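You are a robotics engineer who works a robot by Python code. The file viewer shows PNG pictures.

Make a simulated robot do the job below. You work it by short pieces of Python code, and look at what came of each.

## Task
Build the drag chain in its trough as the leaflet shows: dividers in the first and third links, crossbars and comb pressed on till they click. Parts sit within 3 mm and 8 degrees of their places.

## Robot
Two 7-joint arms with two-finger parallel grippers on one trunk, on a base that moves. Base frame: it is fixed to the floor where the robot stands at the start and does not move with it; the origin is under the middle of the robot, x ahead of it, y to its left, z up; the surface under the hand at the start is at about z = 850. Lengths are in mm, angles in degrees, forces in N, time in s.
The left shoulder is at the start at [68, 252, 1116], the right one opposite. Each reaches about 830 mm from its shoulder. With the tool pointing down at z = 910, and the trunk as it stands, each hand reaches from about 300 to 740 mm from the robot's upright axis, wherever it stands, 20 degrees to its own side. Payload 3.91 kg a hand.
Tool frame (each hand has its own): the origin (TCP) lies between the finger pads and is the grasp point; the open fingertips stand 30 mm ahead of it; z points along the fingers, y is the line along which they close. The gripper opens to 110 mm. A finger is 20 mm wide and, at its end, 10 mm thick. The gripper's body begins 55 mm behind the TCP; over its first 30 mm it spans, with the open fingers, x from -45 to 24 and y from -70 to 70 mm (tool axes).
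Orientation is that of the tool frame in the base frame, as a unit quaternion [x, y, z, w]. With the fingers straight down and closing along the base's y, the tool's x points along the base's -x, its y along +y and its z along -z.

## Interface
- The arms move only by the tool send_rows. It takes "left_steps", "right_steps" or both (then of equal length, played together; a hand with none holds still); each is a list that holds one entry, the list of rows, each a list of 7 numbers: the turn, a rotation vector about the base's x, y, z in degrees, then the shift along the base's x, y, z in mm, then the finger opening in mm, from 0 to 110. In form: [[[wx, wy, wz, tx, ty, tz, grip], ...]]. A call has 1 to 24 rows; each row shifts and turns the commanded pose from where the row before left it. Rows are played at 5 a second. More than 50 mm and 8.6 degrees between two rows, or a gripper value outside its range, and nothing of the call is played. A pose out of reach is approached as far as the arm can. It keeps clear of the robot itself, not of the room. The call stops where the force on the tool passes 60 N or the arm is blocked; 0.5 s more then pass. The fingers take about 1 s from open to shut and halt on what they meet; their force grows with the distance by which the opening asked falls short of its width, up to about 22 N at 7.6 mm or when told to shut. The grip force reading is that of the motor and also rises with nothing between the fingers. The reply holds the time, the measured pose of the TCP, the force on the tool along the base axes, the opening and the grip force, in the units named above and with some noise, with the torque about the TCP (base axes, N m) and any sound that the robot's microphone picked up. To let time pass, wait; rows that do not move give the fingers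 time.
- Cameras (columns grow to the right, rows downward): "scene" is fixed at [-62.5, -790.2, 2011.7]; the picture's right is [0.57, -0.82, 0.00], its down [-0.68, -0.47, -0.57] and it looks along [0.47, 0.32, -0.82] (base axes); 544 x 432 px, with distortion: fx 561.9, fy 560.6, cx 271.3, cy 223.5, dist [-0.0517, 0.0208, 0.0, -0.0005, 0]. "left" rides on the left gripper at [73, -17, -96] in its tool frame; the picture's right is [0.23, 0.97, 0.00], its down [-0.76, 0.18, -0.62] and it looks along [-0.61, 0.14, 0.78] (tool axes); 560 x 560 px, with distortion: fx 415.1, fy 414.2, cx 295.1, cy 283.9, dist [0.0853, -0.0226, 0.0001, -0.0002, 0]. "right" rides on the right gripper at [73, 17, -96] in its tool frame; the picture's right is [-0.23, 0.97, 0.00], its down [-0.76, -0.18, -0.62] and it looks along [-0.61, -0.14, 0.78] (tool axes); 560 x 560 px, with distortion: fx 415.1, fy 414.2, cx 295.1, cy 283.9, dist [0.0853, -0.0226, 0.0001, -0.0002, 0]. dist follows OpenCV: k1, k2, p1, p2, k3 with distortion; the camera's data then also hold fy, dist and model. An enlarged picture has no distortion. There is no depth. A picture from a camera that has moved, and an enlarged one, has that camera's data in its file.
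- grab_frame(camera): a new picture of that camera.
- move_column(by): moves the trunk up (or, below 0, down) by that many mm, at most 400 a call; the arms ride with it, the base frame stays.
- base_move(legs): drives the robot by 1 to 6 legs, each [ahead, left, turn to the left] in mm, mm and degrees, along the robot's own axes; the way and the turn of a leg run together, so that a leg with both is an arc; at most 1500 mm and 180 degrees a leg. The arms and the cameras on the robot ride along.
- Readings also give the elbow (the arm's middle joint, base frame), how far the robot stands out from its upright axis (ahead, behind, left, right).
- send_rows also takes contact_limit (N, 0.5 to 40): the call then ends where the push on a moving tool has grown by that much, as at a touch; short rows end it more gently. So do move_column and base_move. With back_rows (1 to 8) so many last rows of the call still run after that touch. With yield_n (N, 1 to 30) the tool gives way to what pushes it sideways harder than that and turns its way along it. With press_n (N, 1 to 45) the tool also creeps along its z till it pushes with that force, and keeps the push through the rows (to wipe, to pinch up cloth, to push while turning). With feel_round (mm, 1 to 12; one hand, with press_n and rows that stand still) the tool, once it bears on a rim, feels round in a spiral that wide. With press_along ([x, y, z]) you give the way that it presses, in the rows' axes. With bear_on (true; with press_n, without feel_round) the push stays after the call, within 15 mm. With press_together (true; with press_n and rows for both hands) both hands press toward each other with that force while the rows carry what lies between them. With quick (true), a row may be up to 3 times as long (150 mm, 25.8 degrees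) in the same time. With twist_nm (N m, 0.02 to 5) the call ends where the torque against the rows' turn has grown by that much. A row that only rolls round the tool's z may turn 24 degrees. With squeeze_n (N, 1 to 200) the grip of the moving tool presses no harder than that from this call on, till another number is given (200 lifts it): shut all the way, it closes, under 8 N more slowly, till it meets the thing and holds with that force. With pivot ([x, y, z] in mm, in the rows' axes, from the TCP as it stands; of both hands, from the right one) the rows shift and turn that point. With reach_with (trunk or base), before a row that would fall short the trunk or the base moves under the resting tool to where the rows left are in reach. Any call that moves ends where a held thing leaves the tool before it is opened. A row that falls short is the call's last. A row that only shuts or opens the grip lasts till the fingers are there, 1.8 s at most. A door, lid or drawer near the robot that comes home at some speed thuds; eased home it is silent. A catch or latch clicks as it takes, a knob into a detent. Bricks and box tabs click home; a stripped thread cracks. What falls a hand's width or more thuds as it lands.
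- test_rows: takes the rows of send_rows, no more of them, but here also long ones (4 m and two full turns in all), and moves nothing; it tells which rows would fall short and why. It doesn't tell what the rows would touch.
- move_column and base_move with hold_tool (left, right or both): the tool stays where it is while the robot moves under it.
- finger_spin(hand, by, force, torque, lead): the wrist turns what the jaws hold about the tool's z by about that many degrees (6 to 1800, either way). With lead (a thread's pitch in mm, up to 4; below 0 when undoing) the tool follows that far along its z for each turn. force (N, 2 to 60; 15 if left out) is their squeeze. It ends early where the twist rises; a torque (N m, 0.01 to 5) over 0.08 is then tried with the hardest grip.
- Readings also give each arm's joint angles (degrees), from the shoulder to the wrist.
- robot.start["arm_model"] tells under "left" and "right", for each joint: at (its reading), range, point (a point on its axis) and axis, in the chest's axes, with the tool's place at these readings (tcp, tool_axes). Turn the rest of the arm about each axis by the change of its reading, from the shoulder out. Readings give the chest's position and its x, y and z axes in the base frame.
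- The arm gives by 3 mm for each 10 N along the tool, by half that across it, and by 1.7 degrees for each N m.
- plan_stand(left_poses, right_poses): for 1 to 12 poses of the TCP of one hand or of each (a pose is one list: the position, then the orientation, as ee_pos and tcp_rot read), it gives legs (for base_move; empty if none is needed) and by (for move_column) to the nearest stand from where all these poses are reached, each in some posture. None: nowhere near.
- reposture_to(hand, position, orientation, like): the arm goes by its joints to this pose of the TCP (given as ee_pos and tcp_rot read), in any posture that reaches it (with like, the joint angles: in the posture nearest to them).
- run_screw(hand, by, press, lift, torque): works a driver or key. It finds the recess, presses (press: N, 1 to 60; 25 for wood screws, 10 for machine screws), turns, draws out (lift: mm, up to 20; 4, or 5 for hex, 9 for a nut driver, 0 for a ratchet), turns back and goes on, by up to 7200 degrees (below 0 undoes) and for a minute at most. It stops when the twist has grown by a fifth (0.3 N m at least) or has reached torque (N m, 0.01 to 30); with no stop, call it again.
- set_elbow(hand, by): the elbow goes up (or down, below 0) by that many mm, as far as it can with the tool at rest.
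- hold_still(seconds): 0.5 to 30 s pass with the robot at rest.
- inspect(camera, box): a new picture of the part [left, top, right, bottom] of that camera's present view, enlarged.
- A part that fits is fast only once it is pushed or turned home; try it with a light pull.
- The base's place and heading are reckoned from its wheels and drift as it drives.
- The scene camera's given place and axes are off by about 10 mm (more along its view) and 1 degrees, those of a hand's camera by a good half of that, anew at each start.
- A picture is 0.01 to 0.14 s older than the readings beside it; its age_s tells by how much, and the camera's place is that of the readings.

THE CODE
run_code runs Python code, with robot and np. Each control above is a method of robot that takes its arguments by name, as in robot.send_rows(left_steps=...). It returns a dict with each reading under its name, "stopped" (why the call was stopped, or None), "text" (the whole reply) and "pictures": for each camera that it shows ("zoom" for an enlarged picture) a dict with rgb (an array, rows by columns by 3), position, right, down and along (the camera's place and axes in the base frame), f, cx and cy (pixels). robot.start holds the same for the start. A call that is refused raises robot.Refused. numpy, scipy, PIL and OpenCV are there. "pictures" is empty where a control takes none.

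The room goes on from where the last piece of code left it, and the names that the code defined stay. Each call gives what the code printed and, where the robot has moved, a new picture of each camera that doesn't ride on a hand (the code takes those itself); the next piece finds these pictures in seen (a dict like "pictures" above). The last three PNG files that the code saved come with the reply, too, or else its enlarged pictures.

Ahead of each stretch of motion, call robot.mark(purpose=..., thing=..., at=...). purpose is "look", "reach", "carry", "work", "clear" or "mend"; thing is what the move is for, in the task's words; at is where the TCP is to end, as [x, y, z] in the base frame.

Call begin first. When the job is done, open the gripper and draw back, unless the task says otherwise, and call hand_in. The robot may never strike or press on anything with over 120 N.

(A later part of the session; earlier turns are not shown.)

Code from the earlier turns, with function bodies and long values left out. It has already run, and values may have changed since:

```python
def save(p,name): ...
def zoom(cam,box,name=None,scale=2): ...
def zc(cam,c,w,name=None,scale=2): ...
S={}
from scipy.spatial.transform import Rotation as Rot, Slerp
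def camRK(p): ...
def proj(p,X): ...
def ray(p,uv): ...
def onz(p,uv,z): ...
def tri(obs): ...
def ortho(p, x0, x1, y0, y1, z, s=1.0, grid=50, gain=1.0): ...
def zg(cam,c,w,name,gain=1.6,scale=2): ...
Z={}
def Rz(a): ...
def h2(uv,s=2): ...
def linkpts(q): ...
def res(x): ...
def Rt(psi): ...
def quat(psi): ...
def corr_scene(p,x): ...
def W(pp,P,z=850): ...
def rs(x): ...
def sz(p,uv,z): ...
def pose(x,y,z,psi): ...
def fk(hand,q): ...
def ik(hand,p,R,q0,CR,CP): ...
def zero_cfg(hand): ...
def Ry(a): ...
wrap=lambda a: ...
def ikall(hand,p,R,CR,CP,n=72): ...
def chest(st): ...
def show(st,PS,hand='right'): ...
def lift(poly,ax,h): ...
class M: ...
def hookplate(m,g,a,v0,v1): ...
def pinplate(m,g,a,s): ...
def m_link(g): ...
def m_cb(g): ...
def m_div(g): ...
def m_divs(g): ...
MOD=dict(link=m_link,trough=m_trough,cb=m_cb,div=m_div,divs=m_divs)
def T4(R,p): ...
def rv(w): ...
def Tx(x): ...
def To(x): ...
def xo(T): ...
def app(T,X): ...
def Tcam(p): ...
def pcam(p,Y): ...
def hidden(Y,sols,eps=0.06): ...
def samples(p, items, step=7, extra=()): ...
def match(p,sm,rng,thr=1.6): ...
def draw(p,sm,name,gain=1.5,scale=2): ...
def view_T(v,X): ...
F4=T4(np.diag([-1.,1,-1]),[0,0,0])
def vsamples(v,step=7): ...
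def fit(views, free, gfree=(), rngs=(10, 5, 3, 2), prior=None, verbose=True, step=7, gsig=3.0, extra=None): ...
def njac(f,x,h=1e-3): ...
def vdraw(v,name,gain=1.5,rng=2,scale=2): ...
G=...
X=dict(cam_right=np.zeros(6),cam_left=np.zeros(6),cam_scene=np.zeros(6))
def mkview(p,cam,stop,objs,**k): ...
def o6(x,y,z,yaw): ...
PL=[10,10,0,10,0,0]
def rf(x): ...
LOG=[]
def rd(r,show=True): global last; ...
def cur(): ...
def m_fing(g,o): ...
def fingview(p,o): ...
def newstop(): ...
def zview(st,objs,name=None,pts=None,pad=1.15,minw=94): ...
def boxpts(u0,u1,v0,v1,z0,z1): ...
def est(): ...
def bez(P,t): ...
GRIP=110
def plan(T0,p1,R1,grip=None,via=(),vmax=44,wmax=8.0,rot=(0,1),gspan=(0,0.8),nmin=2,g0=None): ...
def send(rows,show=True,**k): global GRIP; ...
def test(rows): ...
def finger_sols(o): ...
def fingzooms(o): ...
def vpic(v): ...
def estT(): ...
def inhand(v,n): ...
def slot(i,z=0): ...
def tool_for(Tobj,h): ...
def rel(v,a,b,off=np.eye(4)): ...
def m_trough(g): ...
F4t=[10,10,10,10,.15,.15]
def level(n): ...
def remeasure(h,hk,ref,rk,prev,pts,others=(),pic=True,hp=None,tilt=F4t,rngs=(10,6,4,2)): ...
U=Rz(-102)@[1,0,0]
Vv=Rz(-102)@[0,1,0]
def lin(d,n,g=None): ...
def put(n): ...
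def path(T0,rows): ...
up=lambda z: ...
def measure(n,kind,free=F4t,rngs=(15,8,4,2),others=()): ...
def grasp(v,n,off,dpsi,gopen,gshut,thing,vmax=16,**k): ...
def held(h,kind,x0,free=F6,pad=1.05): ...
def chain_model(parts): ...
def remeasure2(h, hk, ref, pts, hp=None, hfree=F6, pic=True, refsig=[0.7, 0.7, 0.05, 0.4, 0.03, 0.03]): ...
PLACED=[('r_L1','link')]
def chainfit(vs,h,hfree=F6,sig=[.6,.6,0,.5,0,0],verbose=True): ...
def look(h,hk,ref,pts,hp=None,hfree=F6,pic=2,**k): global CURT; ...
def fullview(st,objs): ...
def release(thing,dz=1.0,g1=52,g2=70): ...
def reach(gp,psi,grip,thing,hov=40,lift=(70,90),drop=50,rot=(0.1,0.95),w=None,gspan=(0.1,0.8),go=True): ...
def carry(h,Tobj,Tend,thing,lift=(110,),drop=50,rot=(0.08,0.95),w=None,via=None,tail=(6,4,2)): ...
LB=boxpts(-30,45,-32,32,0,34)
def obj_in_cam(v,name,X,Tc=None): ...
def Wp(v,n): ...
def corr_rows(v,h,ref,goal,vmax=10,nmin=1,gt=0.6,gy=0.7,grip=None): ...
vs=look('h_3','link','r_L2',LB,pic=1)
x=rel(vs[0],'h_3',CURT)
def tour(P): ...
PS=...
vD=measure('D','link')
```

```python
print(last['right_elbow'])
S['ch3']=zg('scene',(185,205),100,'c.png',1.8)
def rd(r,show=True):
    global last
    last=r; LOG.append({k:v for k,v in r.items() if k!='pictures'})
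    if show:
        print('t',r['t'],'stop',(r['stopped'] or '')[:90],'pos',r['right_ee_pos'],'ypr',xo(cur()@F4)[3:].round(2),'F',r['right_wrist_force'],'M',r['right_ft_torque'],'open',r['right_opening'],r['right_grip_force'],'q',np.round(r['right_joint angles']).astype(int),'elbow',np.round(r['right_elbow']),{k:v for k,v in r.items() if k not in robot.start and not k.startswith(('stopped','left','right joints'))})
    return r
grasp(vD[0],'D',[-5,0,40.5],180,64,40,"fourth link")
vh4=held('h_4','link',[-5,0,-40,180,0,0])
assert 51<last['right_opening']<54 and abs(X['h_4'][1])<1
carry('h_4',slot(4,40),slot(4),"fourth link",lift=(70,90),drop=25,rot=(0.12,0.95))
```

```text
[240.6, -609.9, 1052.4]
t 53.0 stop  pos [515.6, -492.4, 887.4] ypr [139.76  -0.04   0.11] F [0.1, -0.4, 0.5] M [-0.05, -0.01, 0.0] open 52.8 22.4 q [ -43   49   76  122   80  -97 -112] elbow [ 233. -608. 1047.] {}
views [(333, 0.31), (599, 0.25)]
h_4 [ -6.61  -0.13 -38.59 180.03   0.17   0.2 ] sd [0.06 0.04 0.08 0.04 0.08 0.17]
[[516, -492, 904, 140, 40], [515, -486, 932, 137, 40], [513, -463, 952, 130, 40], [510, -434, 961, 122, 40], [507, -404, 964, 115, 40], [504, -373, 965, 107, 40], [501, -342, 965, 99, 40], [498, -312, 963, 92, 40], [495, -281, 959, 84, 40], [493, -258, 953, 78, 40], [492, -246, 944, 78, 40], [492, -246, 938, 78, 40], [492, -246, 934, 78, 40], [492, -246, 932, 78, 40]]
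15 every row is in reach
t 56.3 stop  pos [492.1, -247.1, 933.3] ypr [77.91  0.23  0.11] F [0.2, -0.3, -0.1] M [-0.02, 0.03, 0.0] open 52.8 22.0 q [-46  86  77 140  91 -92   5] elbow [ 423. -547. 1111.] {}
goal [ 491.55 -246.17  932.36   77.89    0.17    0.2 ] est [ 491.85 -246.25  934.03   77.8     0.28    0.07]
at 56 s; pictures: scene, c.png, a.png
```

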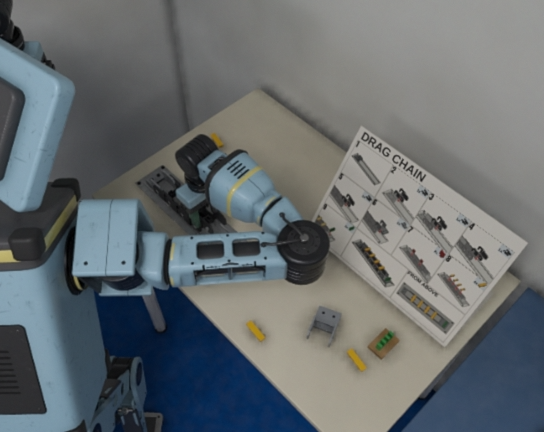

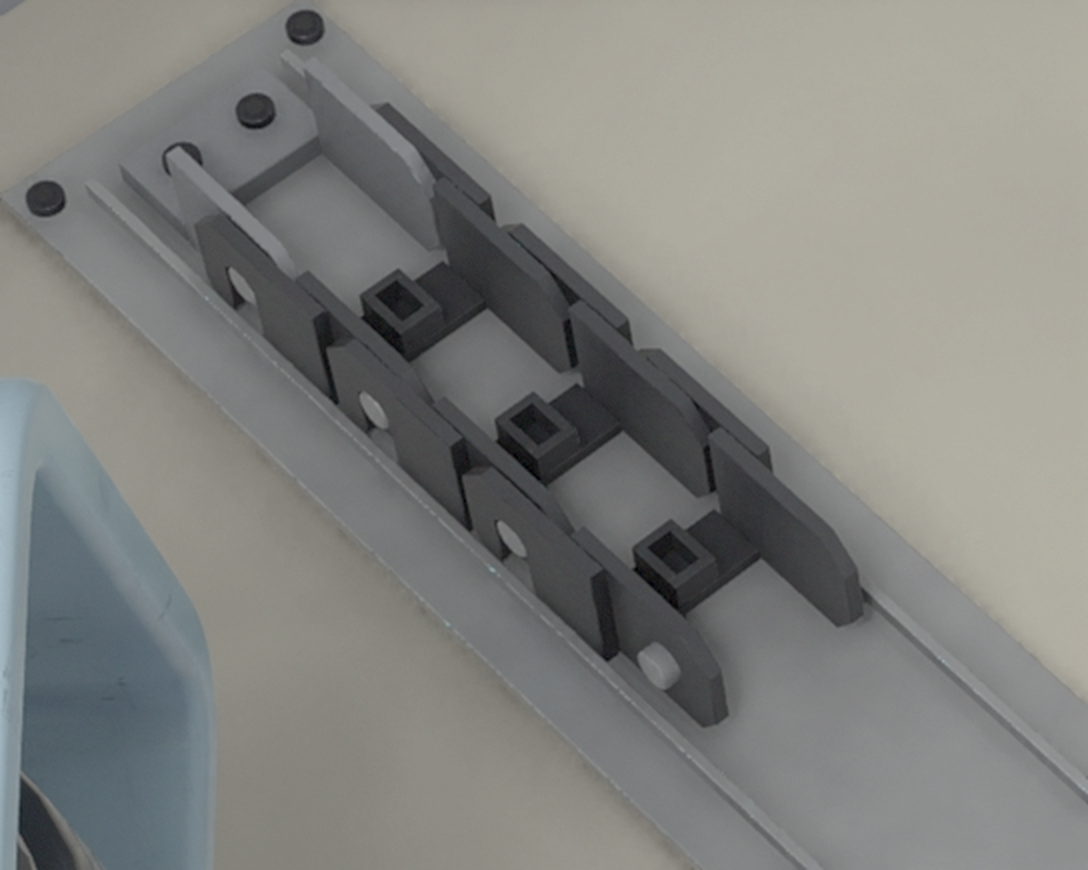

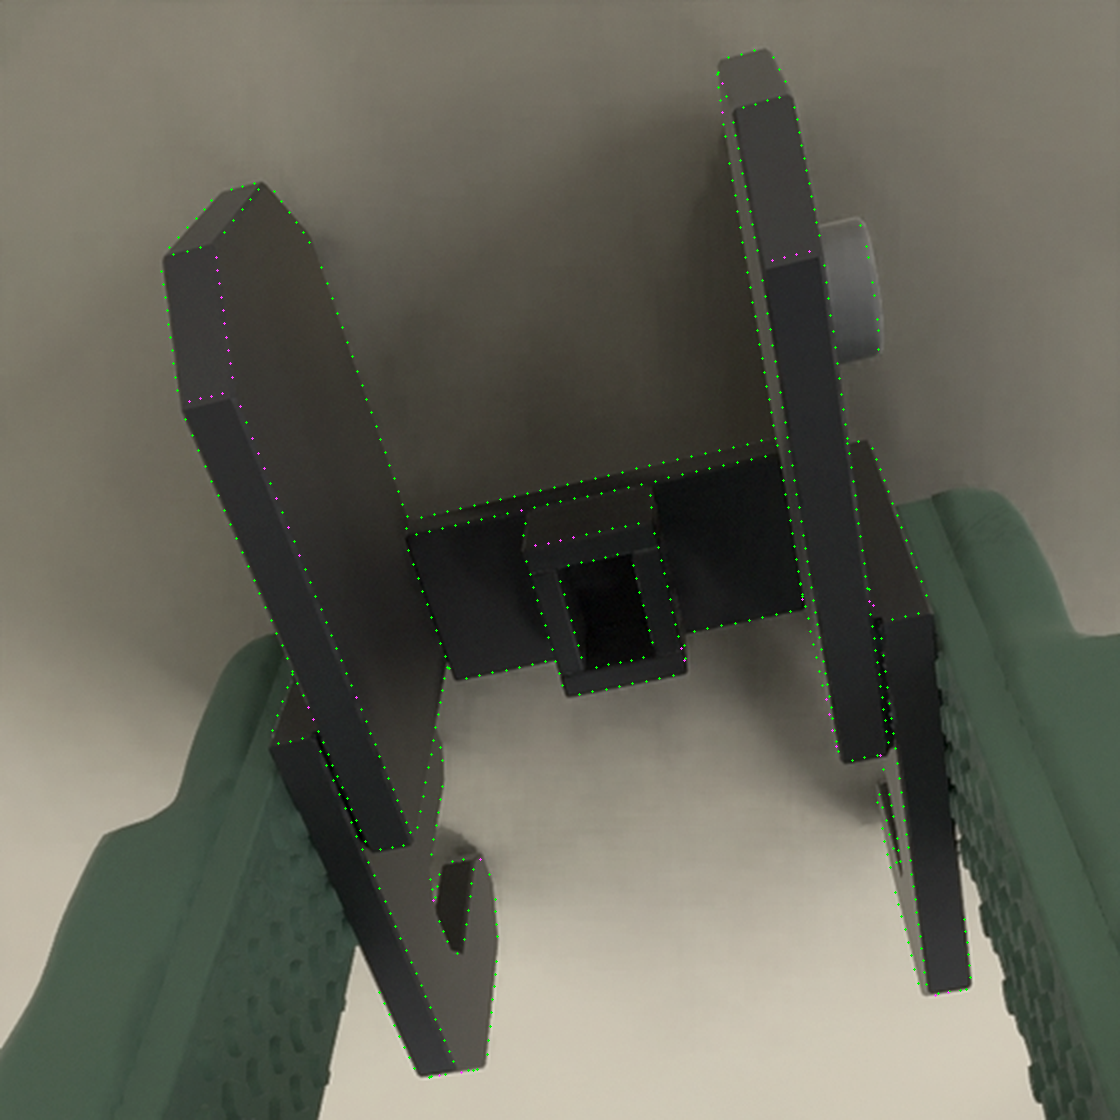

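```python
vs=look('h_4','link','r_L3',LB,pic=1)
```

```text
views [(625, 0.3), (1390, 0.27), (1111, 0.22)]
Ts26 [ 532.12  -56.64  854.28 -102.      0.05   -0.03] sd [0.29 0.39 0.24 0.08 0.06 0.09]
r_L1 [50.   -0.38  0.   -0.01  0.    0.  ] sd [0.54 0.32 0.44]
r_L2 [100.39  -0.16   0.     0.27   0.     0.  ] sd [0.39 0.16 0.12]
r_L3 [150.78  -0.2    0.     0.22   0.     0.  ] sd [0.39 0.12 0.1 ]
h_4 [ -6.61  -0.13 -38.52 180.04   0.18   0.13] sd [0.04 0.02 0.06 0.03 0.05 0.13]
held in ref [49.74 -0.   41.13 -0.37 -0.14  0.09] in trough [200.52  -0.02  41.13  -0.16  -0.14   0.09]
at 56 s; pictures: a.png, b.png
```

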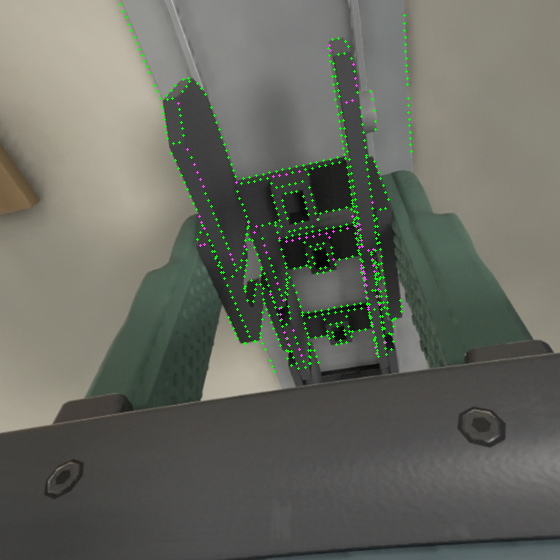

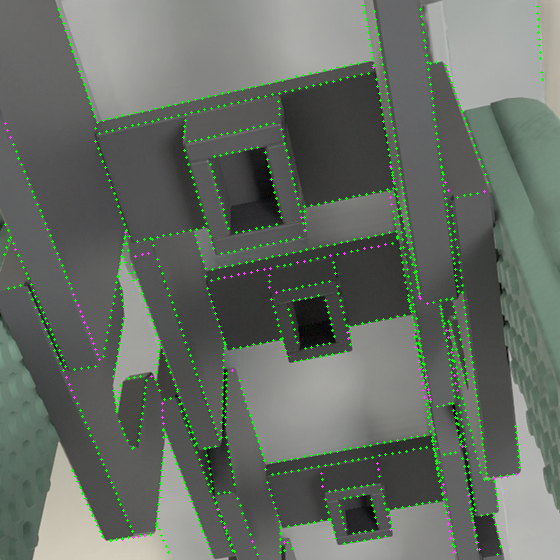

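```python
r=send(lin(-0.2*Vv+up(-10),4)+lin(0.1*U+up(-28),7)+lin(up(-4.5),2),contact_limit=5)
vs=look('h_4','link','r_L3',LB,pic=1)
```

```text
t 59.2 stop  pos [492.4, -245.3, 891.5] ypr [77.82 -0.02  0.16] F [0.0, -0.5, 3.3] M [-0.04, -0.1, -0.01] open 52.8 21.8 q [-50  87  71 140  84 -86   5] elbow [ 422. -544. 1107.] {}
views [(508, 0.28), (849, 0.27), (848, 0.23)]
Ts27 [ 531.62  -56.01  854.02 -102.05    0.03   -0.04] sd [0.24 0.45 0.25 0.06 0.07 0.08]
r_L1 [50.   -0.38  0.   -0.01  0.    0.  ] sd [0.6 0.6 0.5]
r_L2 [100.48   0.01   0.     0.39   0.     0.  ] sd [0.46 0.2  0.35]
r_L3 [150.59   0.31   0.    -0.09   0.     0.  ] sd [0.45 0.09 0.09]
h_4 [ -6.59  -0.13 -38.55 180.03   0.17   0.03] sd [0.05 0.04 0.06 0.04 0.07 0.12]
held in ref [49.78  0.38 -0.17  0.    0.02 -0.05] in trough [200.37   0.62  -0.17  -0.09   0.02  -0.05]
at 59 s; pictures: scene, a.png, b.png
```

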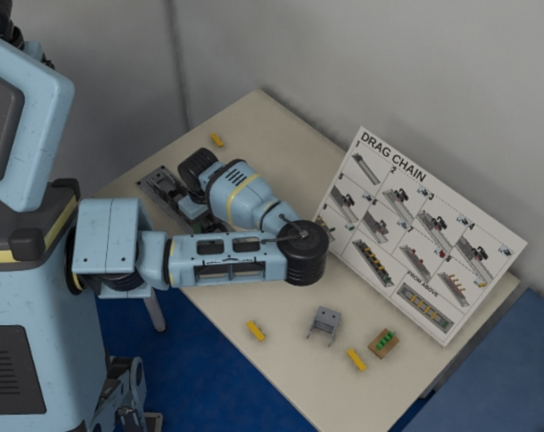

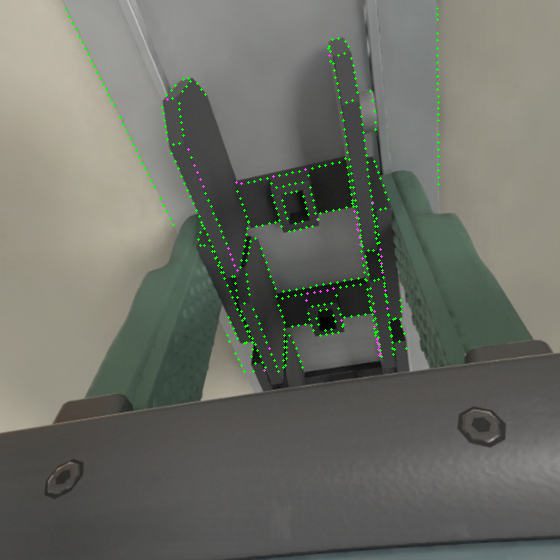

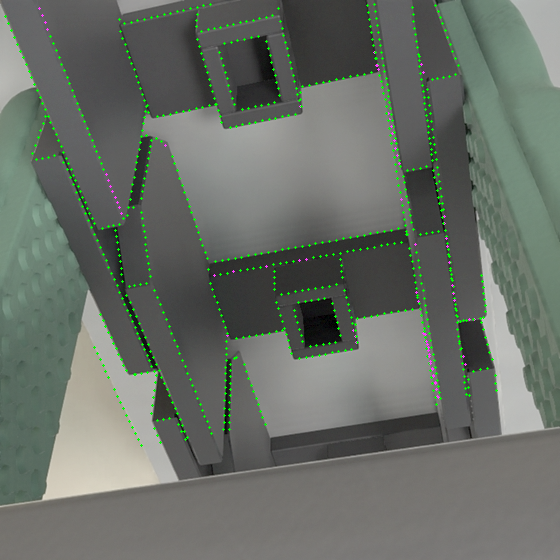

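```python
x=rel(vs[0],'h_4',CURT); X['r_L4']=np.array([x[0],x[1],0,x[3],0,0]); PLACED.append(('r_L4','link'))
def m_end(g):
    m=M()
    for s in (-1,1):
        hookplate(m,g,g['ea'],s*g['w2'],s*g['w3'])
        m.cyl((g['ehu'],s*g['ehv']),g['ehr'],2,0,g['eh'],n=10,solid=False,caps=(0,1))
    m.box(g['ef'],g['eu0'],-g['w2'],g['w2'],0,g['efh'])
    m.box(g['eu0'],g['eu1'],-g['ew'],g['ew'],0,g['eh'])
    return m.done()
MOD['end']=m_end; G.update(ea=6,ehu=27.5,ehv=12,ehr=3.3,eh=12,ef=-8,efh=4,eu0=5,eu1=42,ew=26.4)
X['Es']=o6(429.3,-613.8,850,11.8); X['E0']=X['Es'].copy()
vEs=mkview(S['end'],'scene','_',[('Es','end')]); vE0=mkview(Z['f0'],'right','_',[('E0','end')],open=110)
hh=onz(vpic(vE0),h2([(373,427),(261,477)]),862); X['E0'][:2]=(hh.mean(0)-Rz(11.8)@[27.5,0,0])[:2]
fit([vEs,vE0],{'Es':PL,'E0':PL},rngs=(10,6,4))
EG='ea ehu ehv ehr eh ef efh eu0 eu1 ew'.split()
fit([vEs,vE0],{'Es':[10,10,10,10,.5,.5],'E0':[10,10,2,10,.2,.2]},EG,rngs=(8,6,4,3,2))
vdraw(vEs,'a.png',1.2);vdraw(vE0,'b.png',1.2)
tour([(491,-247,950,78),(425,-615,930,-168),(425,-615,890,-168),(425,-615,950,-168),(481,-296,950,78),(481,-296,894,78)])
tour([(491,-247,950,78),(425,-615,930,192),(425,-615,890,192),(425,-615,950,192),(481,-296,950,78),(481,-296,894,78)])
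tour([(491,-247,950,78),(425,-615,930,12),(425,-615,890,12),(425,-615,950,12),(481,-296,950,-102),(481,-296,894,-102)])
```

```text
views [(203, 0.56), (168, 0.48)]
Es [ 430.21 -613.23  850.     11.62    0.      0.  ] sd [0.14 0.1  0.22]
E0 [ 431.81 -616.01  850.     11.94    0.      0.  ] sd [0.1  0.09 0.17]
views [(211, 0.18), (182, 0.2)]
Es [ 427.15 -614.24  854.41   11.66   -0.11   -0.04] sd [1.88 0.69 4.43 0.22 0.33 0.44]
E0 [ 432.31 -616.9   849.1    12.02   -0.15   -0.02] sd [0.59 1.18 1.35 0.25 0.15 0.18]
{'ea': (5.92, 0.28), 'ehu': (28.98, 0.47), 'ehv': (11.97, 0.25), 'ehr': (3.26, 0.18), 'eh': (11.8, 0.28), 'ef': (-6.9, 0.3), 'efh': (7.49, 0.36), 'eu0': (5.97, 0.32), 'eu1': (44.53, 0.56), 'ew': (26.46, 0.17)}
6 every row is in reach
6 right hand would fall short: row 2, 3, 4, 5 (row 2: joint 7 at its end (1 is at the shoulder); short by 32.0 mm and 10.0 degrees; another posture of the arm reaches the last pose; with reach_with the robot looks for a place from which the rows are in reach)
6 right hand would fall short: row 5, 6 (row 5: joint 4, 7 at its end (1 is at the shoulder); short by 6.0 mm and 2.0 degrees; another posture of the arm reaches the last pose; with reach_with the robot looks for a place from which the rows are in reach)
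at 59 s; pictures: scene, a.png, b.png
```

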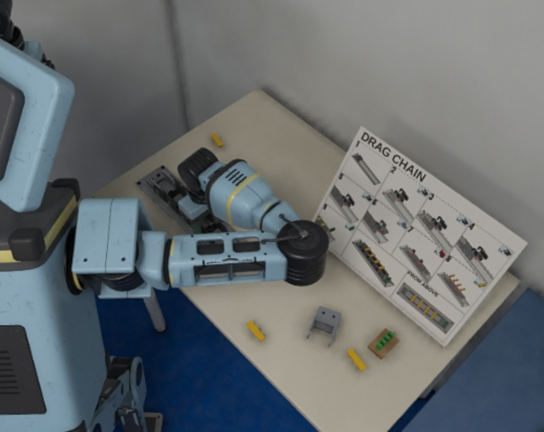

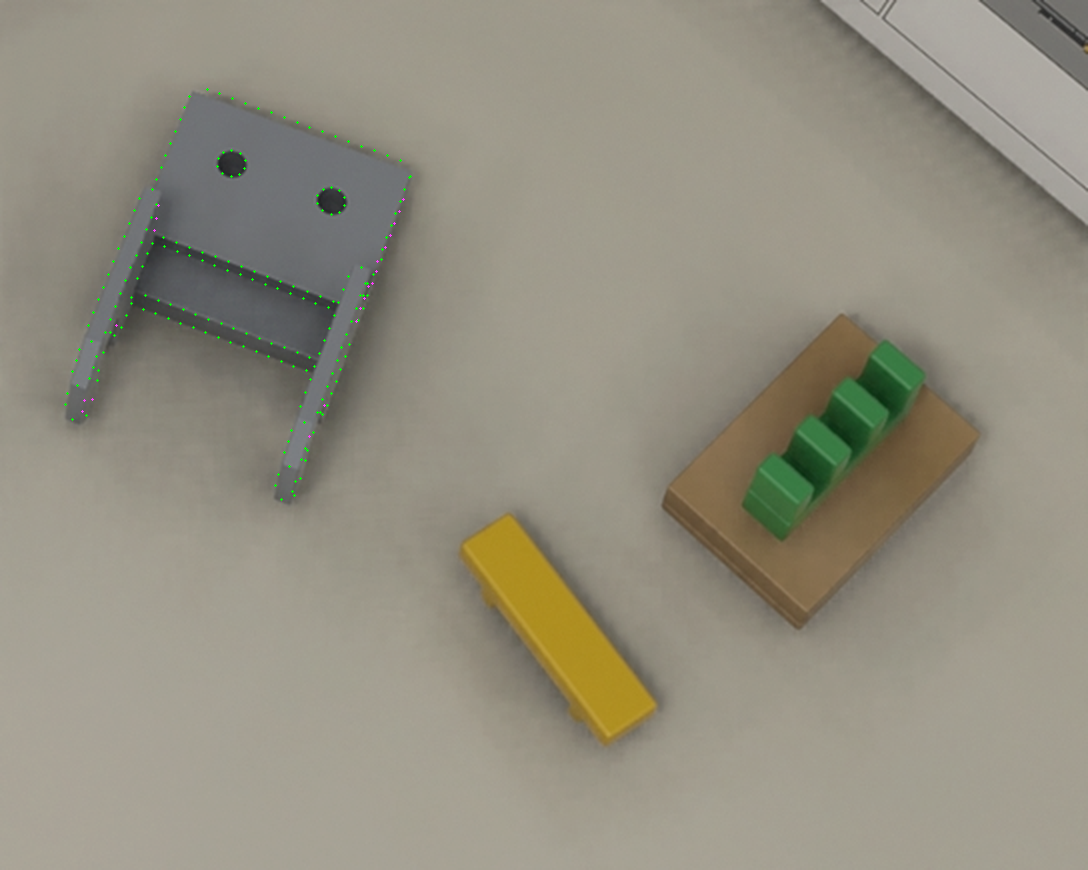

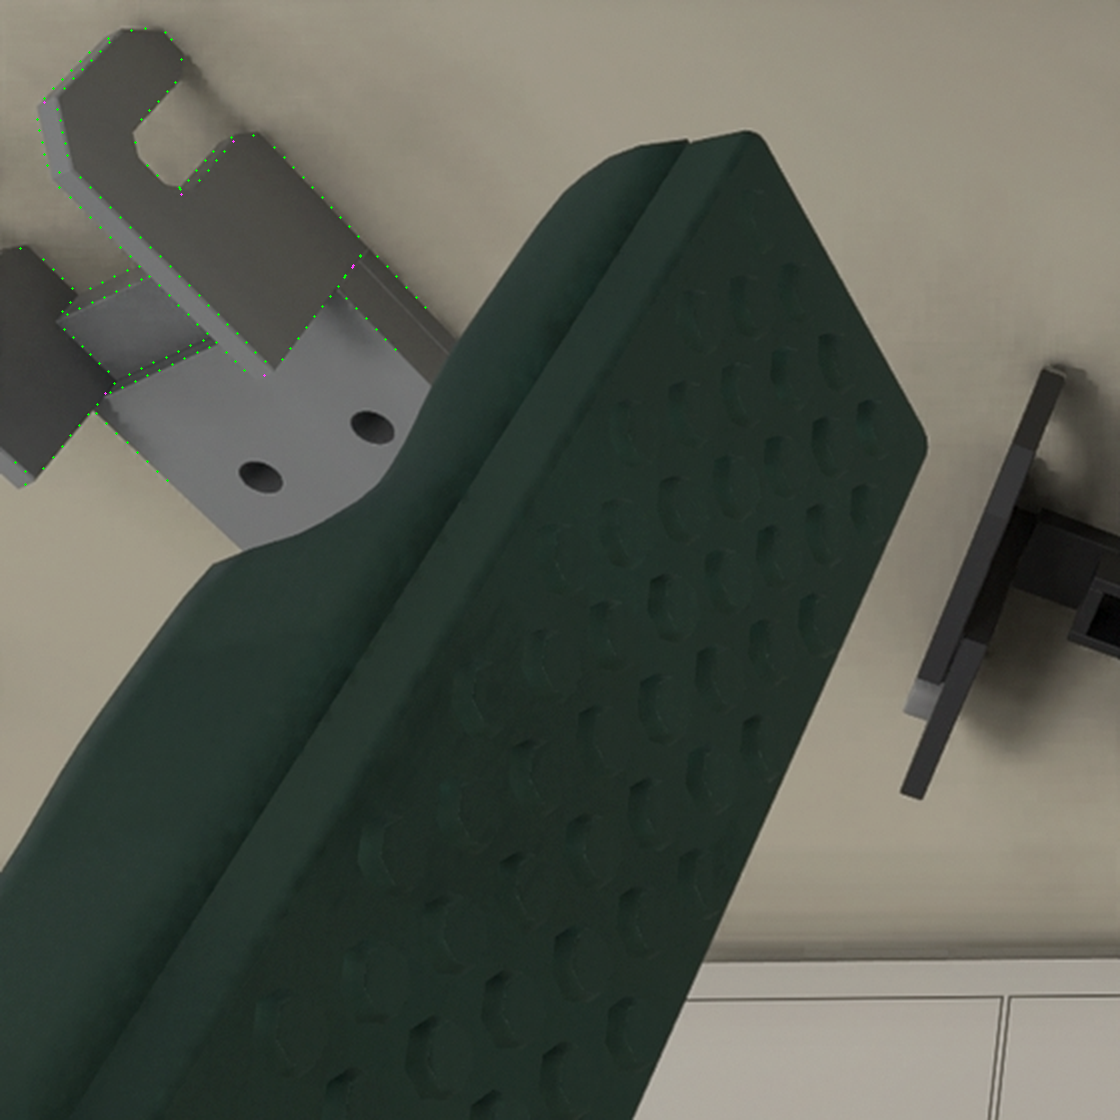

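```python
release("fourth link",1.0)
X['E']=o6(431.3,-619,850,11.8); gp=app(To(X['E']),[-3,0,40])
T0=estT(); dpsi=-168.2-xo(T0@F4)[3]
rows=plan(T0,gp+up(40),[0,0,dpsi],76,via=[T0[:3,3]+up(70),T0[:3,3]+up(80),gp+up(60)],rot=(0.09,0.99),wmax=12.8); path(T0,rows)
r=test(rows+lin(up(-40),1)); assert 'every row' in r['text'] and len(rows)<=24
robot.mark(purpose="reach",thing="end bracket",at=gp.tolist())
send(rows,quick=True)
```

```text
t 59.9 stop  pos [492.7, -245.2, 891.4] ypr [77.91  0.34  0.61] F [0.1, -0.1, 0.2] M [-0.01, -0.01, 0.03] open 69.5 0.0 q [-50  87  71 140  84 -86   5] elbow [ 426. -545. 1108.] {}
[[492, -246, 908, 78, 70], [491, -255, 933, 74, 71], [488, -271, 944, 61, 71], [485, -289, 950, 49, 71], [482, -308, 953, 36, 72], [478, -327, 955, 23, 72], [475, -347, 956, 11, 73], [472, -366, 956, -2, 73], [469, -385, 956, -15, 73], [465, -405, 956, -28, 74], [462, -424, 955, -40, 74], [459, -443, 954, -53, 74], [455, -463, 953, -66, 75], [452, -482, 952, -78, 75], [449, -501, 950, -91, 75], [445, -520, 949, -104, 76], [442, -540, 947, -117, 76], [439, -559, 944, -129, 76], [435, -578, 942, -142, 76], [432, -597, 939, -155, 76], [430, -612, 935, -164, 76], [428, -620, 930, -168, 76]]
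23 every row is in reach
t 64.7 stop  pos [428.0, -620.6, 929.1] ypr [-168.75    0.34   -0.03] F [1.0, 0.3, 0.3] M [-0.01, 0.0, -0.01] open 75.6 0.0 q [ -49   32   92  115   84 -102  170] elbow [ 127. -599. 1059.] {}
at 65 s; pictures: scene
```

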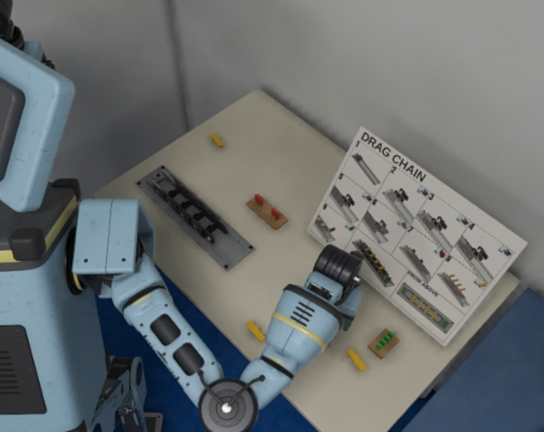

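```python
vE=measure('E','end')
fit(vE+[vEs,vE0],{'E':F4t,'Es':[10,10,10,10,.5,.5],'E0':[10,10,2,10,.2,.2]},EG,rngs=(4,3,2),prior={'E':level('E')})
vdraw(vE[1],'b.png',1.2);
```

```text
views [(218, 0.29), (332, 0.22)]
E [ 429.38 -617.35  849.47   11.95    0.03   -0.01] sd [0.1  0.06 0.2  0.09 0.11 0.14]
in hand frame [  -1.75   -3.48  -79.93 -179.22    0.33   -0.09]
views [(218, 0.25), (332, 0.18), (211, 0.26), (183, 0.19)]
E [ 429.41 -617.34  849.43   11.95    0.02    0.  ] sd [0.19 0.06 0.21 0.09 0.11 0.15]
Es [ 427.06 -614.3   854.74   11.67   -0.17   -0.06] sd [1.73 0.62 3.93 0.22 0.33 0.41]
E0 [ 432.54 -617.23  848.74   12.1    -0.21   -0.03] sd [0.54 1.01 1.18 0.19 0.14 0.18]
{'ea': (5.85, 0.21), 'ehu': (28.9, 0.18), 'ehv': (12.03, 0.1), 'ehr': (3.36, 0.07), 'eh': (11.82, 0.22), 'ef': (-6.99, 0.22), 'efh': (7.6, 0.29), 'eu0': (5.91, 0.16), 'eu1': (44.52, 0.22), 'ew': (26.48, 0.11)}
at 65 s; pictures: a.png, b.png
```

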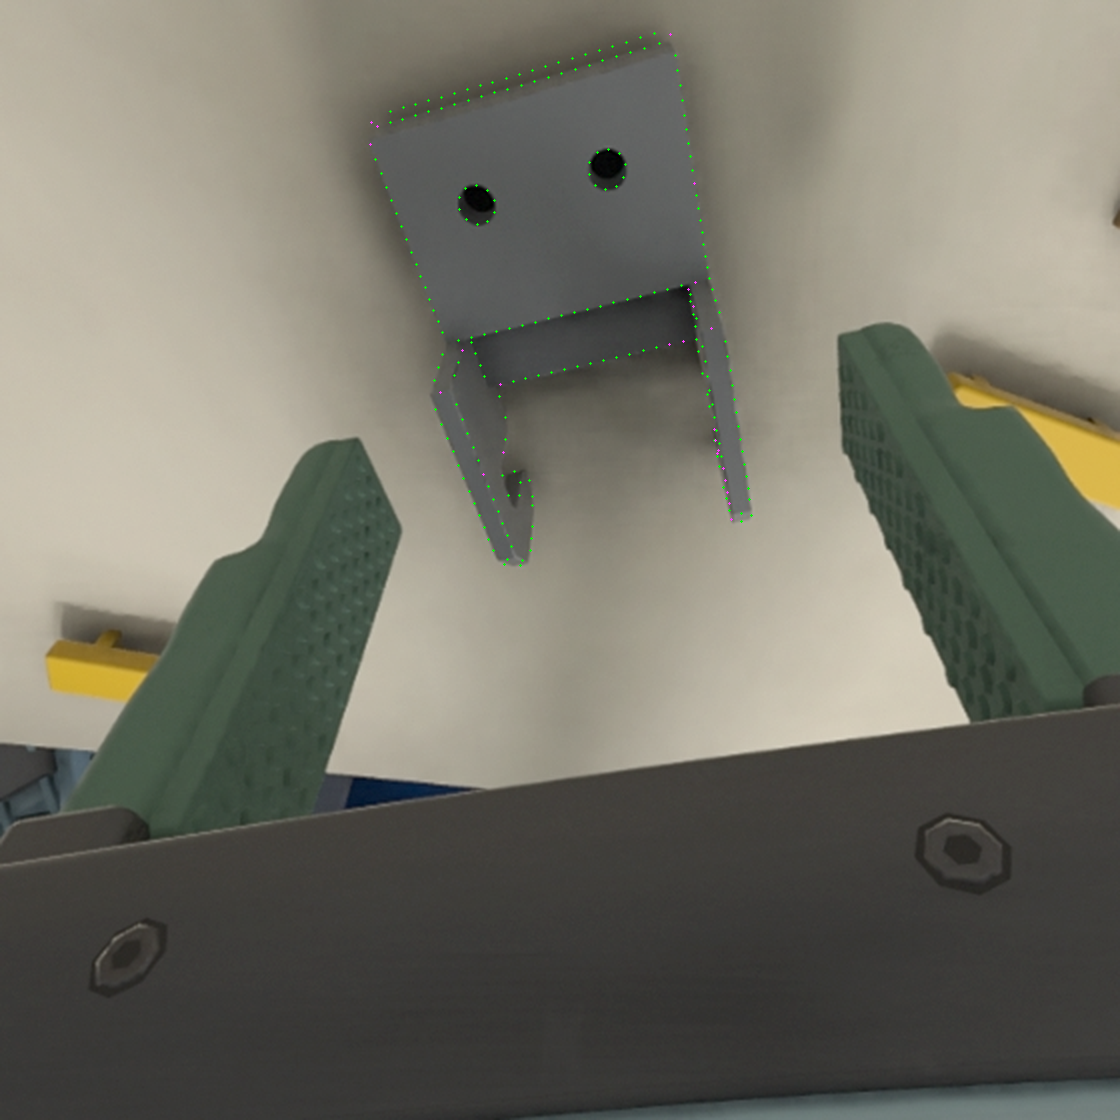

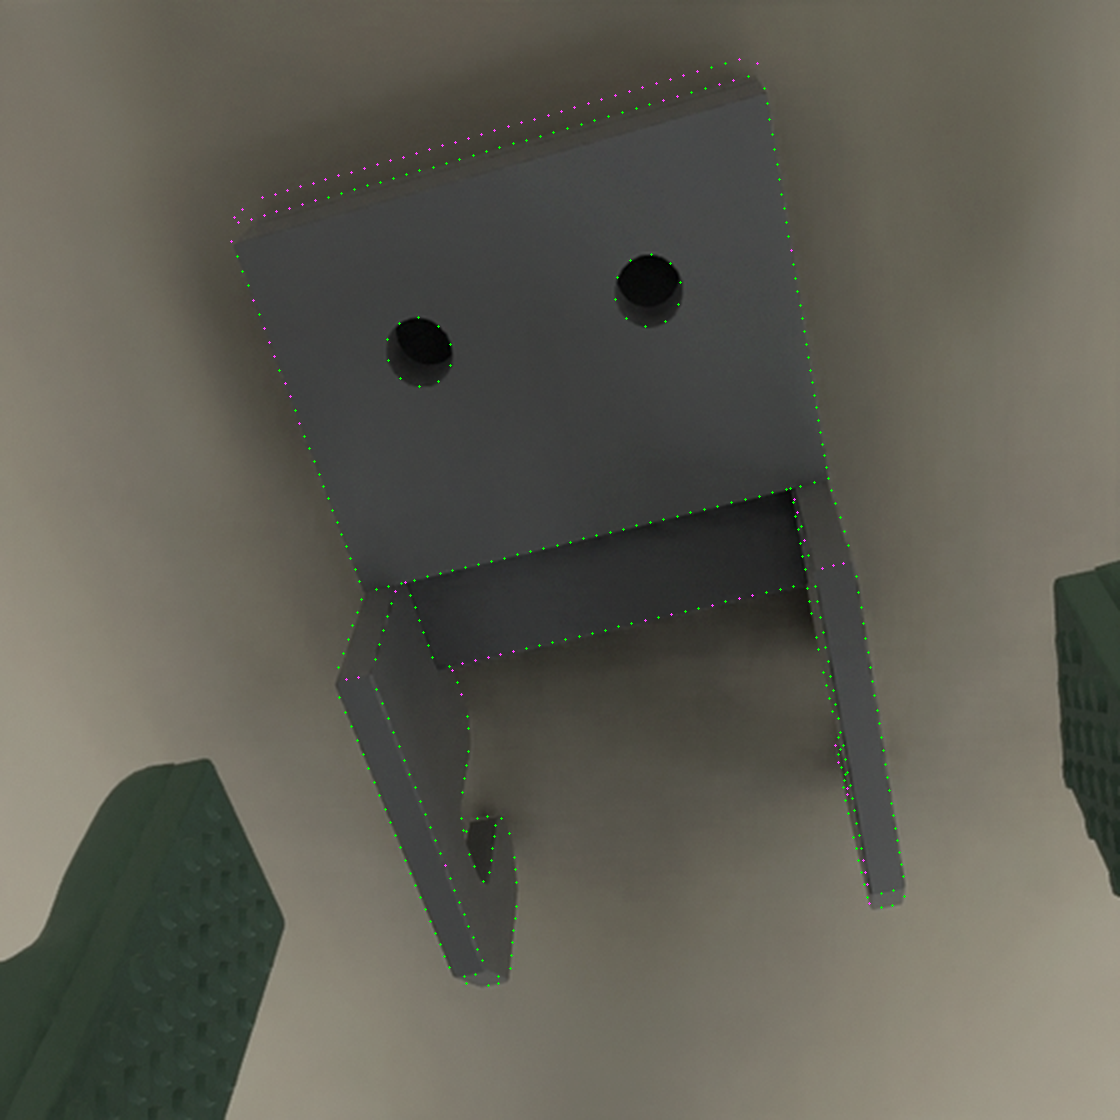

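```python
G.update(eu1=43,ea=6,eu0=6,ehu=29,ehv=12,eh=12,ef=-7,efh=7.8,ew=26.5)
fit(vE,{'E':F4t},rngs=(4,2),prior={'E':level('E')})
grasp(vE[0],'E',[-3.5,0,40.5],-180,64,40,"end bracket")
vh5=held('h_5','end',[-3.5,0,-40,180,0,0])
assert 51<last['right_opening']<54 and abs(X['h_5'][1])<1
Tg=tool_for(slot(5,40),'h_5'); Te=tool_for(slot(5),'h_5'); T0=estT(); p=Tg[:3,3]+up(10)
dpsi=(xo(Tg@F4)[3]-xo(T0@F4)[3])%360
rows=plan(T0,p,[0,0,dpsi],via=[T0[:3,3]+up(60),T0[:3,3]+up(80),p+up(15)],rot=(0.07,0.99),wmax=13.5)
wres=np.degrees(Rot.from_matrix(Tg[:3,:3]@(Rz(dpsi)@T0[:3,:3]).T).as_rotvec()); print(wres)
rows[-1][:3]=(np.array(rows[-1][:3])+wres).tolist()
rows+=[[0,0,0,0,0,-t,GRIP] for t in (5,3,2)]; path(T0,rows)
r=test(rows+lin(up(-40),1)); assert 'every row' in r['text'] and len(rows)<=24
robot.mark(purpose="carry",thing="end bracket",at=Te[:3,3].tolist())
send(rows,quick=True); print(xo(Tg@F4))
```

```text
views [(218, 0.22), (359, 0.22)]
E [ 429.36 -617.36  849.38   11.94    0.02   -0.  ] sd [0.09 0.05 0.19 0.09 0.11 0.14]
t 66.4 stop  pos [426.1, -617.8, 890.5] ypr [-167.83    0.37    0.19] F [0.1, 0.1, -0.3] M [0.03, 0.03, 0.02] open 52.9 22.0 q [-47  30  86 115  80 -98 169] elbow [ 122. -594. 1042.] {}
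views [(237, 0.2), (422, 0.32)]
h_5 [ -3.2   -0.14 -41.13 179.88   0.28   0.01] sd [0.12 0.05 0.14 0.07 0.15 0.24]
[ 0.19 -0.06 -0.  ]
[[426, -617, 908, -168, 40], [427, -612, 926, -160, 40], [429, -599, 938, -147, 40], [432, -583, 946, -134, 40], [435, -566, 950, -121, 40], [438, -549, 953, -108, 40], [441, -531, 955, -94, 40], [444, -514, 957, -81, 40], [447, -496, 958, -68, 40], [450, -478, 959, -55, 40], [453, -461, 959, -42, 40], [456, -443, 959, -28, 40], [459, -425, 958, -15, 40], [462, -408, 958, -2, 40], [465, -390, 957, 11, 40], [468, -372, 956, 24, 40], [471, -355, 955, 38, 40], [474, -337, 953, 51, 40], [477, -320, 951, 64, 40], [479, -306, 949, 74, 40], [480, -299, 945, 78, 40], [480, -299, 940, 78, 40], [480, -299, 937, 78, 40], [480, -299, 935, 78, 40]]
13 every row is in reach
t 71.4 stop  pos [480.1, -298.8, 934.7] ypr [78.07 -0.09  0.07] F [-0.2, 0.1, -1.7] M [0.0, -0.03, 0.02] open 52.5 21.7 q [-46  74  79 143  91 -96  -5] elbow [ 366. -580. 1093.] {}
[ 480.41 -298.54  934.93   78.04    0.28    0.01]
at 71 s; pictures: scene, a.png
```

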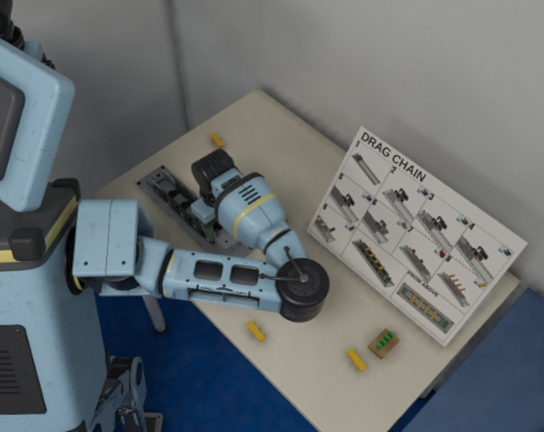

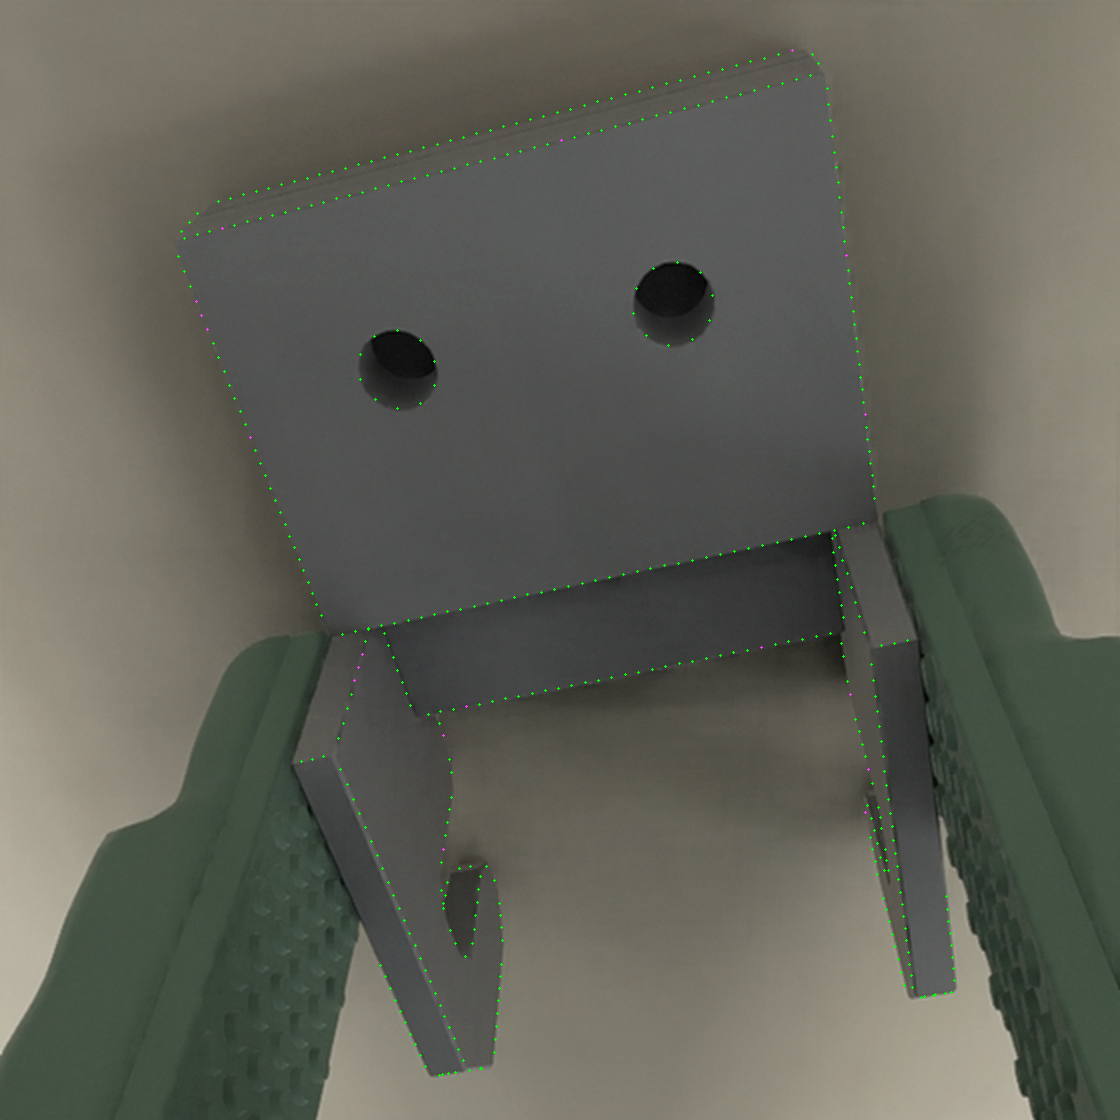

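```python
vs=look('h_5','end','r_L4',LB,pic=2)
```

```text
views [(568, 0.29), (1097, 0.26), (909, 0.27)]
Ts30 [ 532.16  -56.72  854.94 -102.      0.01    0.01] sd [0.39 0.14 0.31 0.08 0.06 0.09]
r_L1 [50.   -0.38  0.   -0.01  0.    0.  ] sd [0.6 0.6 0.5]
r_L2 [100.47  -0.2    0.     0.28   0.     0.  ] sd [0.53 0.32 0.44]
r_L3 [149.83   0.12   0.    -0.03   0.     0.  ] sd [0.19 0.19 0.13]
r_L4 [199.62   0.41   0.    -0.08   0.     0.  ] sd [0.16 0.14 0.1 ]
h_5 [ -2.99  -0.12 -41.32 179.91   0.31   0.74] sd [0.07 0.03 0.09 0.04 0.08 0.18]
held in ref [50.22 -0.61 39.78  0.12  0.34  0.73] in trough [249.84  -0.26  39.78   0.04   0.34   0.73]
at 71 s; pictures: a.png, b.png
```

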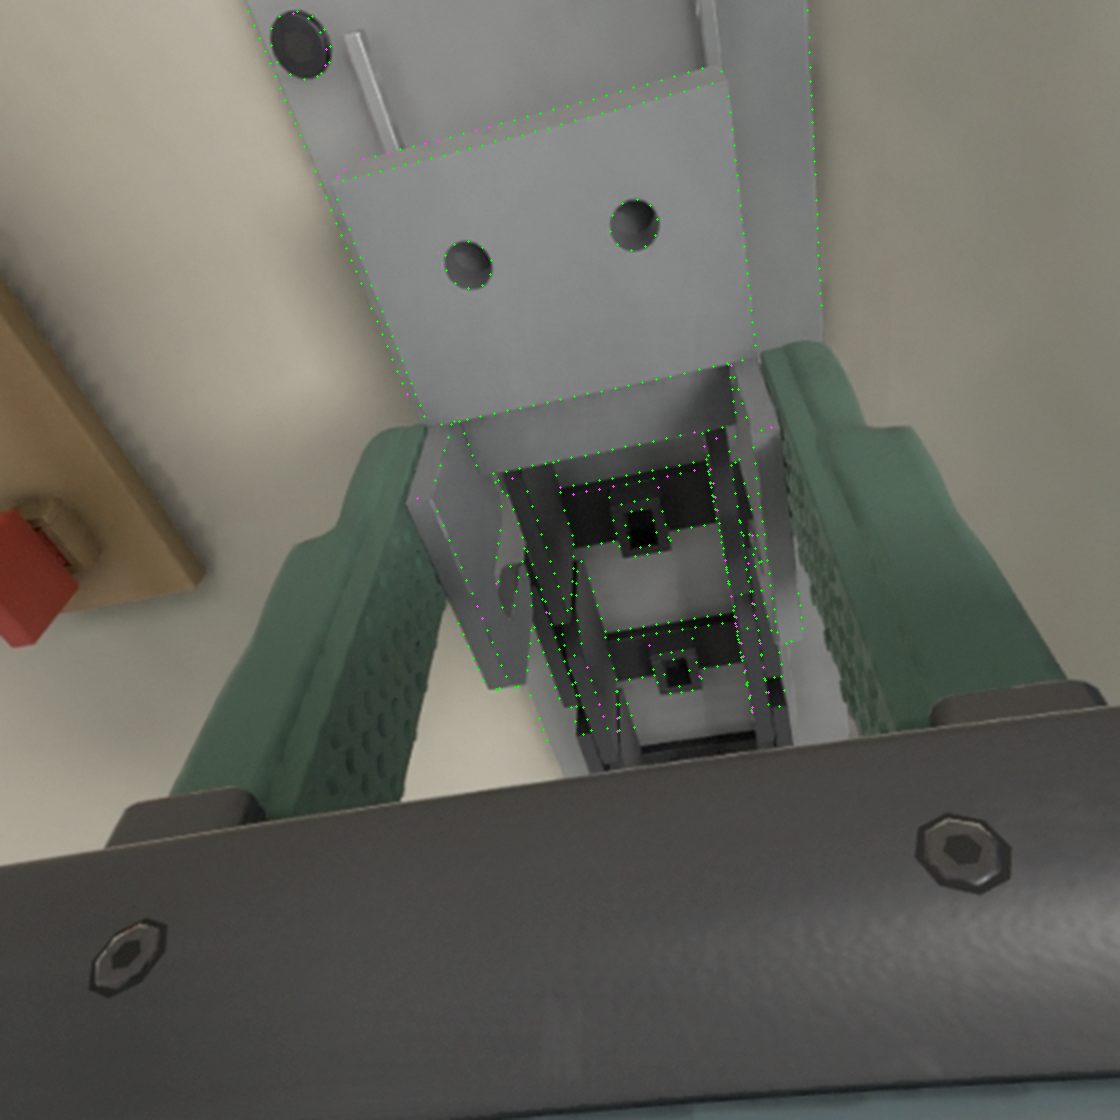

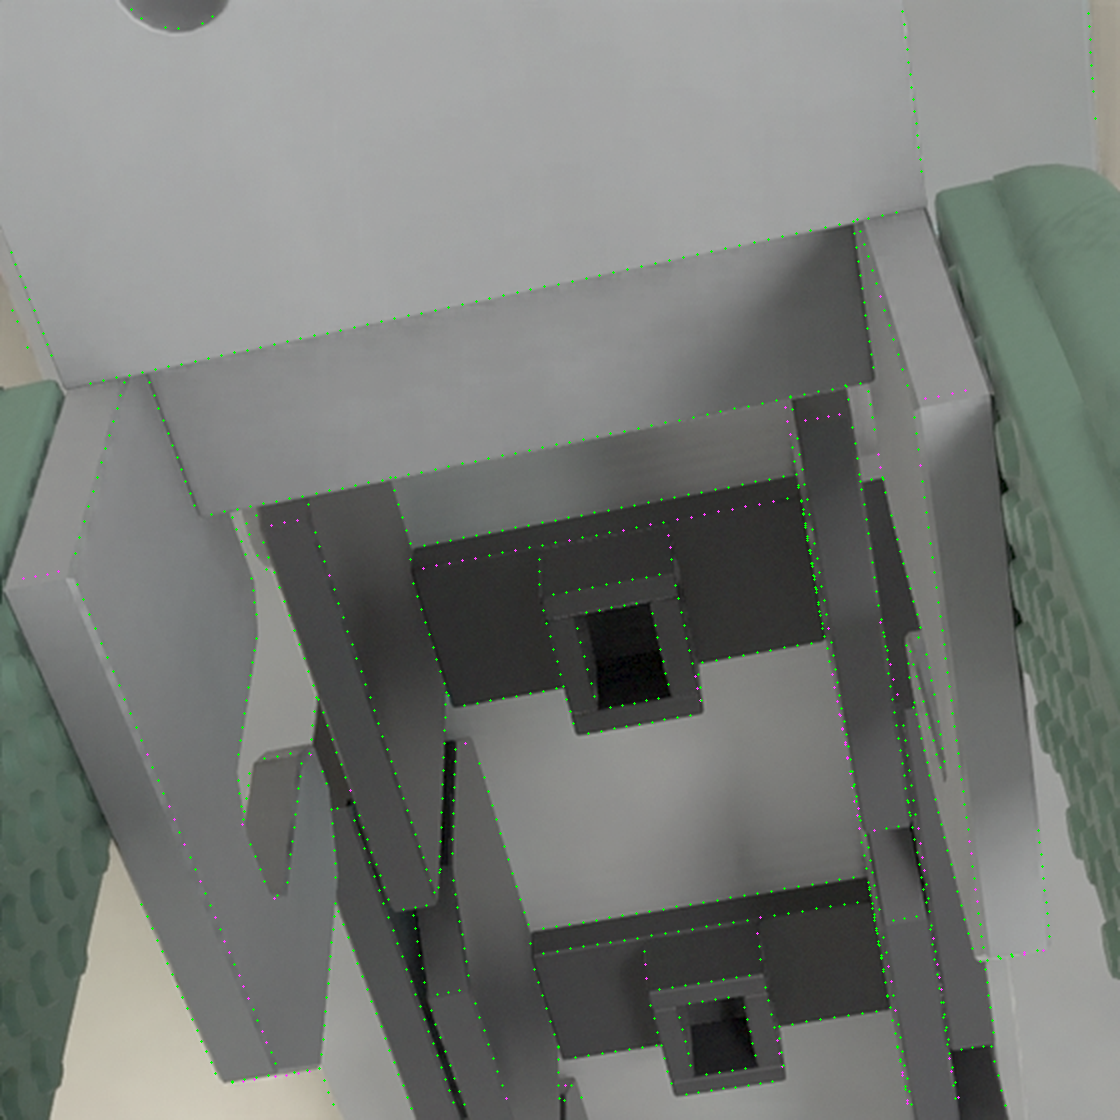

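```python
send(lin(0.5*Vv+up(-4.5),2))
vs=look('h_5','end','r_L4',LB,pic=1,verbose=False)
```

```text
t 72.1 stop  pos [480.1, -298.5, 929.9] ypr [78.07 -0.09  0.07] F [0.2, -1.3, 0.0] M [0.02, -0.01, 0.01] open 52.5 21.9 q [-46  74  79 143  90 -95  -5] elbow [ 366. -580. 1093.] {}
held in ref [50.06 -0.49 35.94  0.08  0.37  0.72] in trough [249.55  -0.15  35.94  -0.04   0.37   0.72]
at 72 s; pictures: scene, a.png, b.png
```

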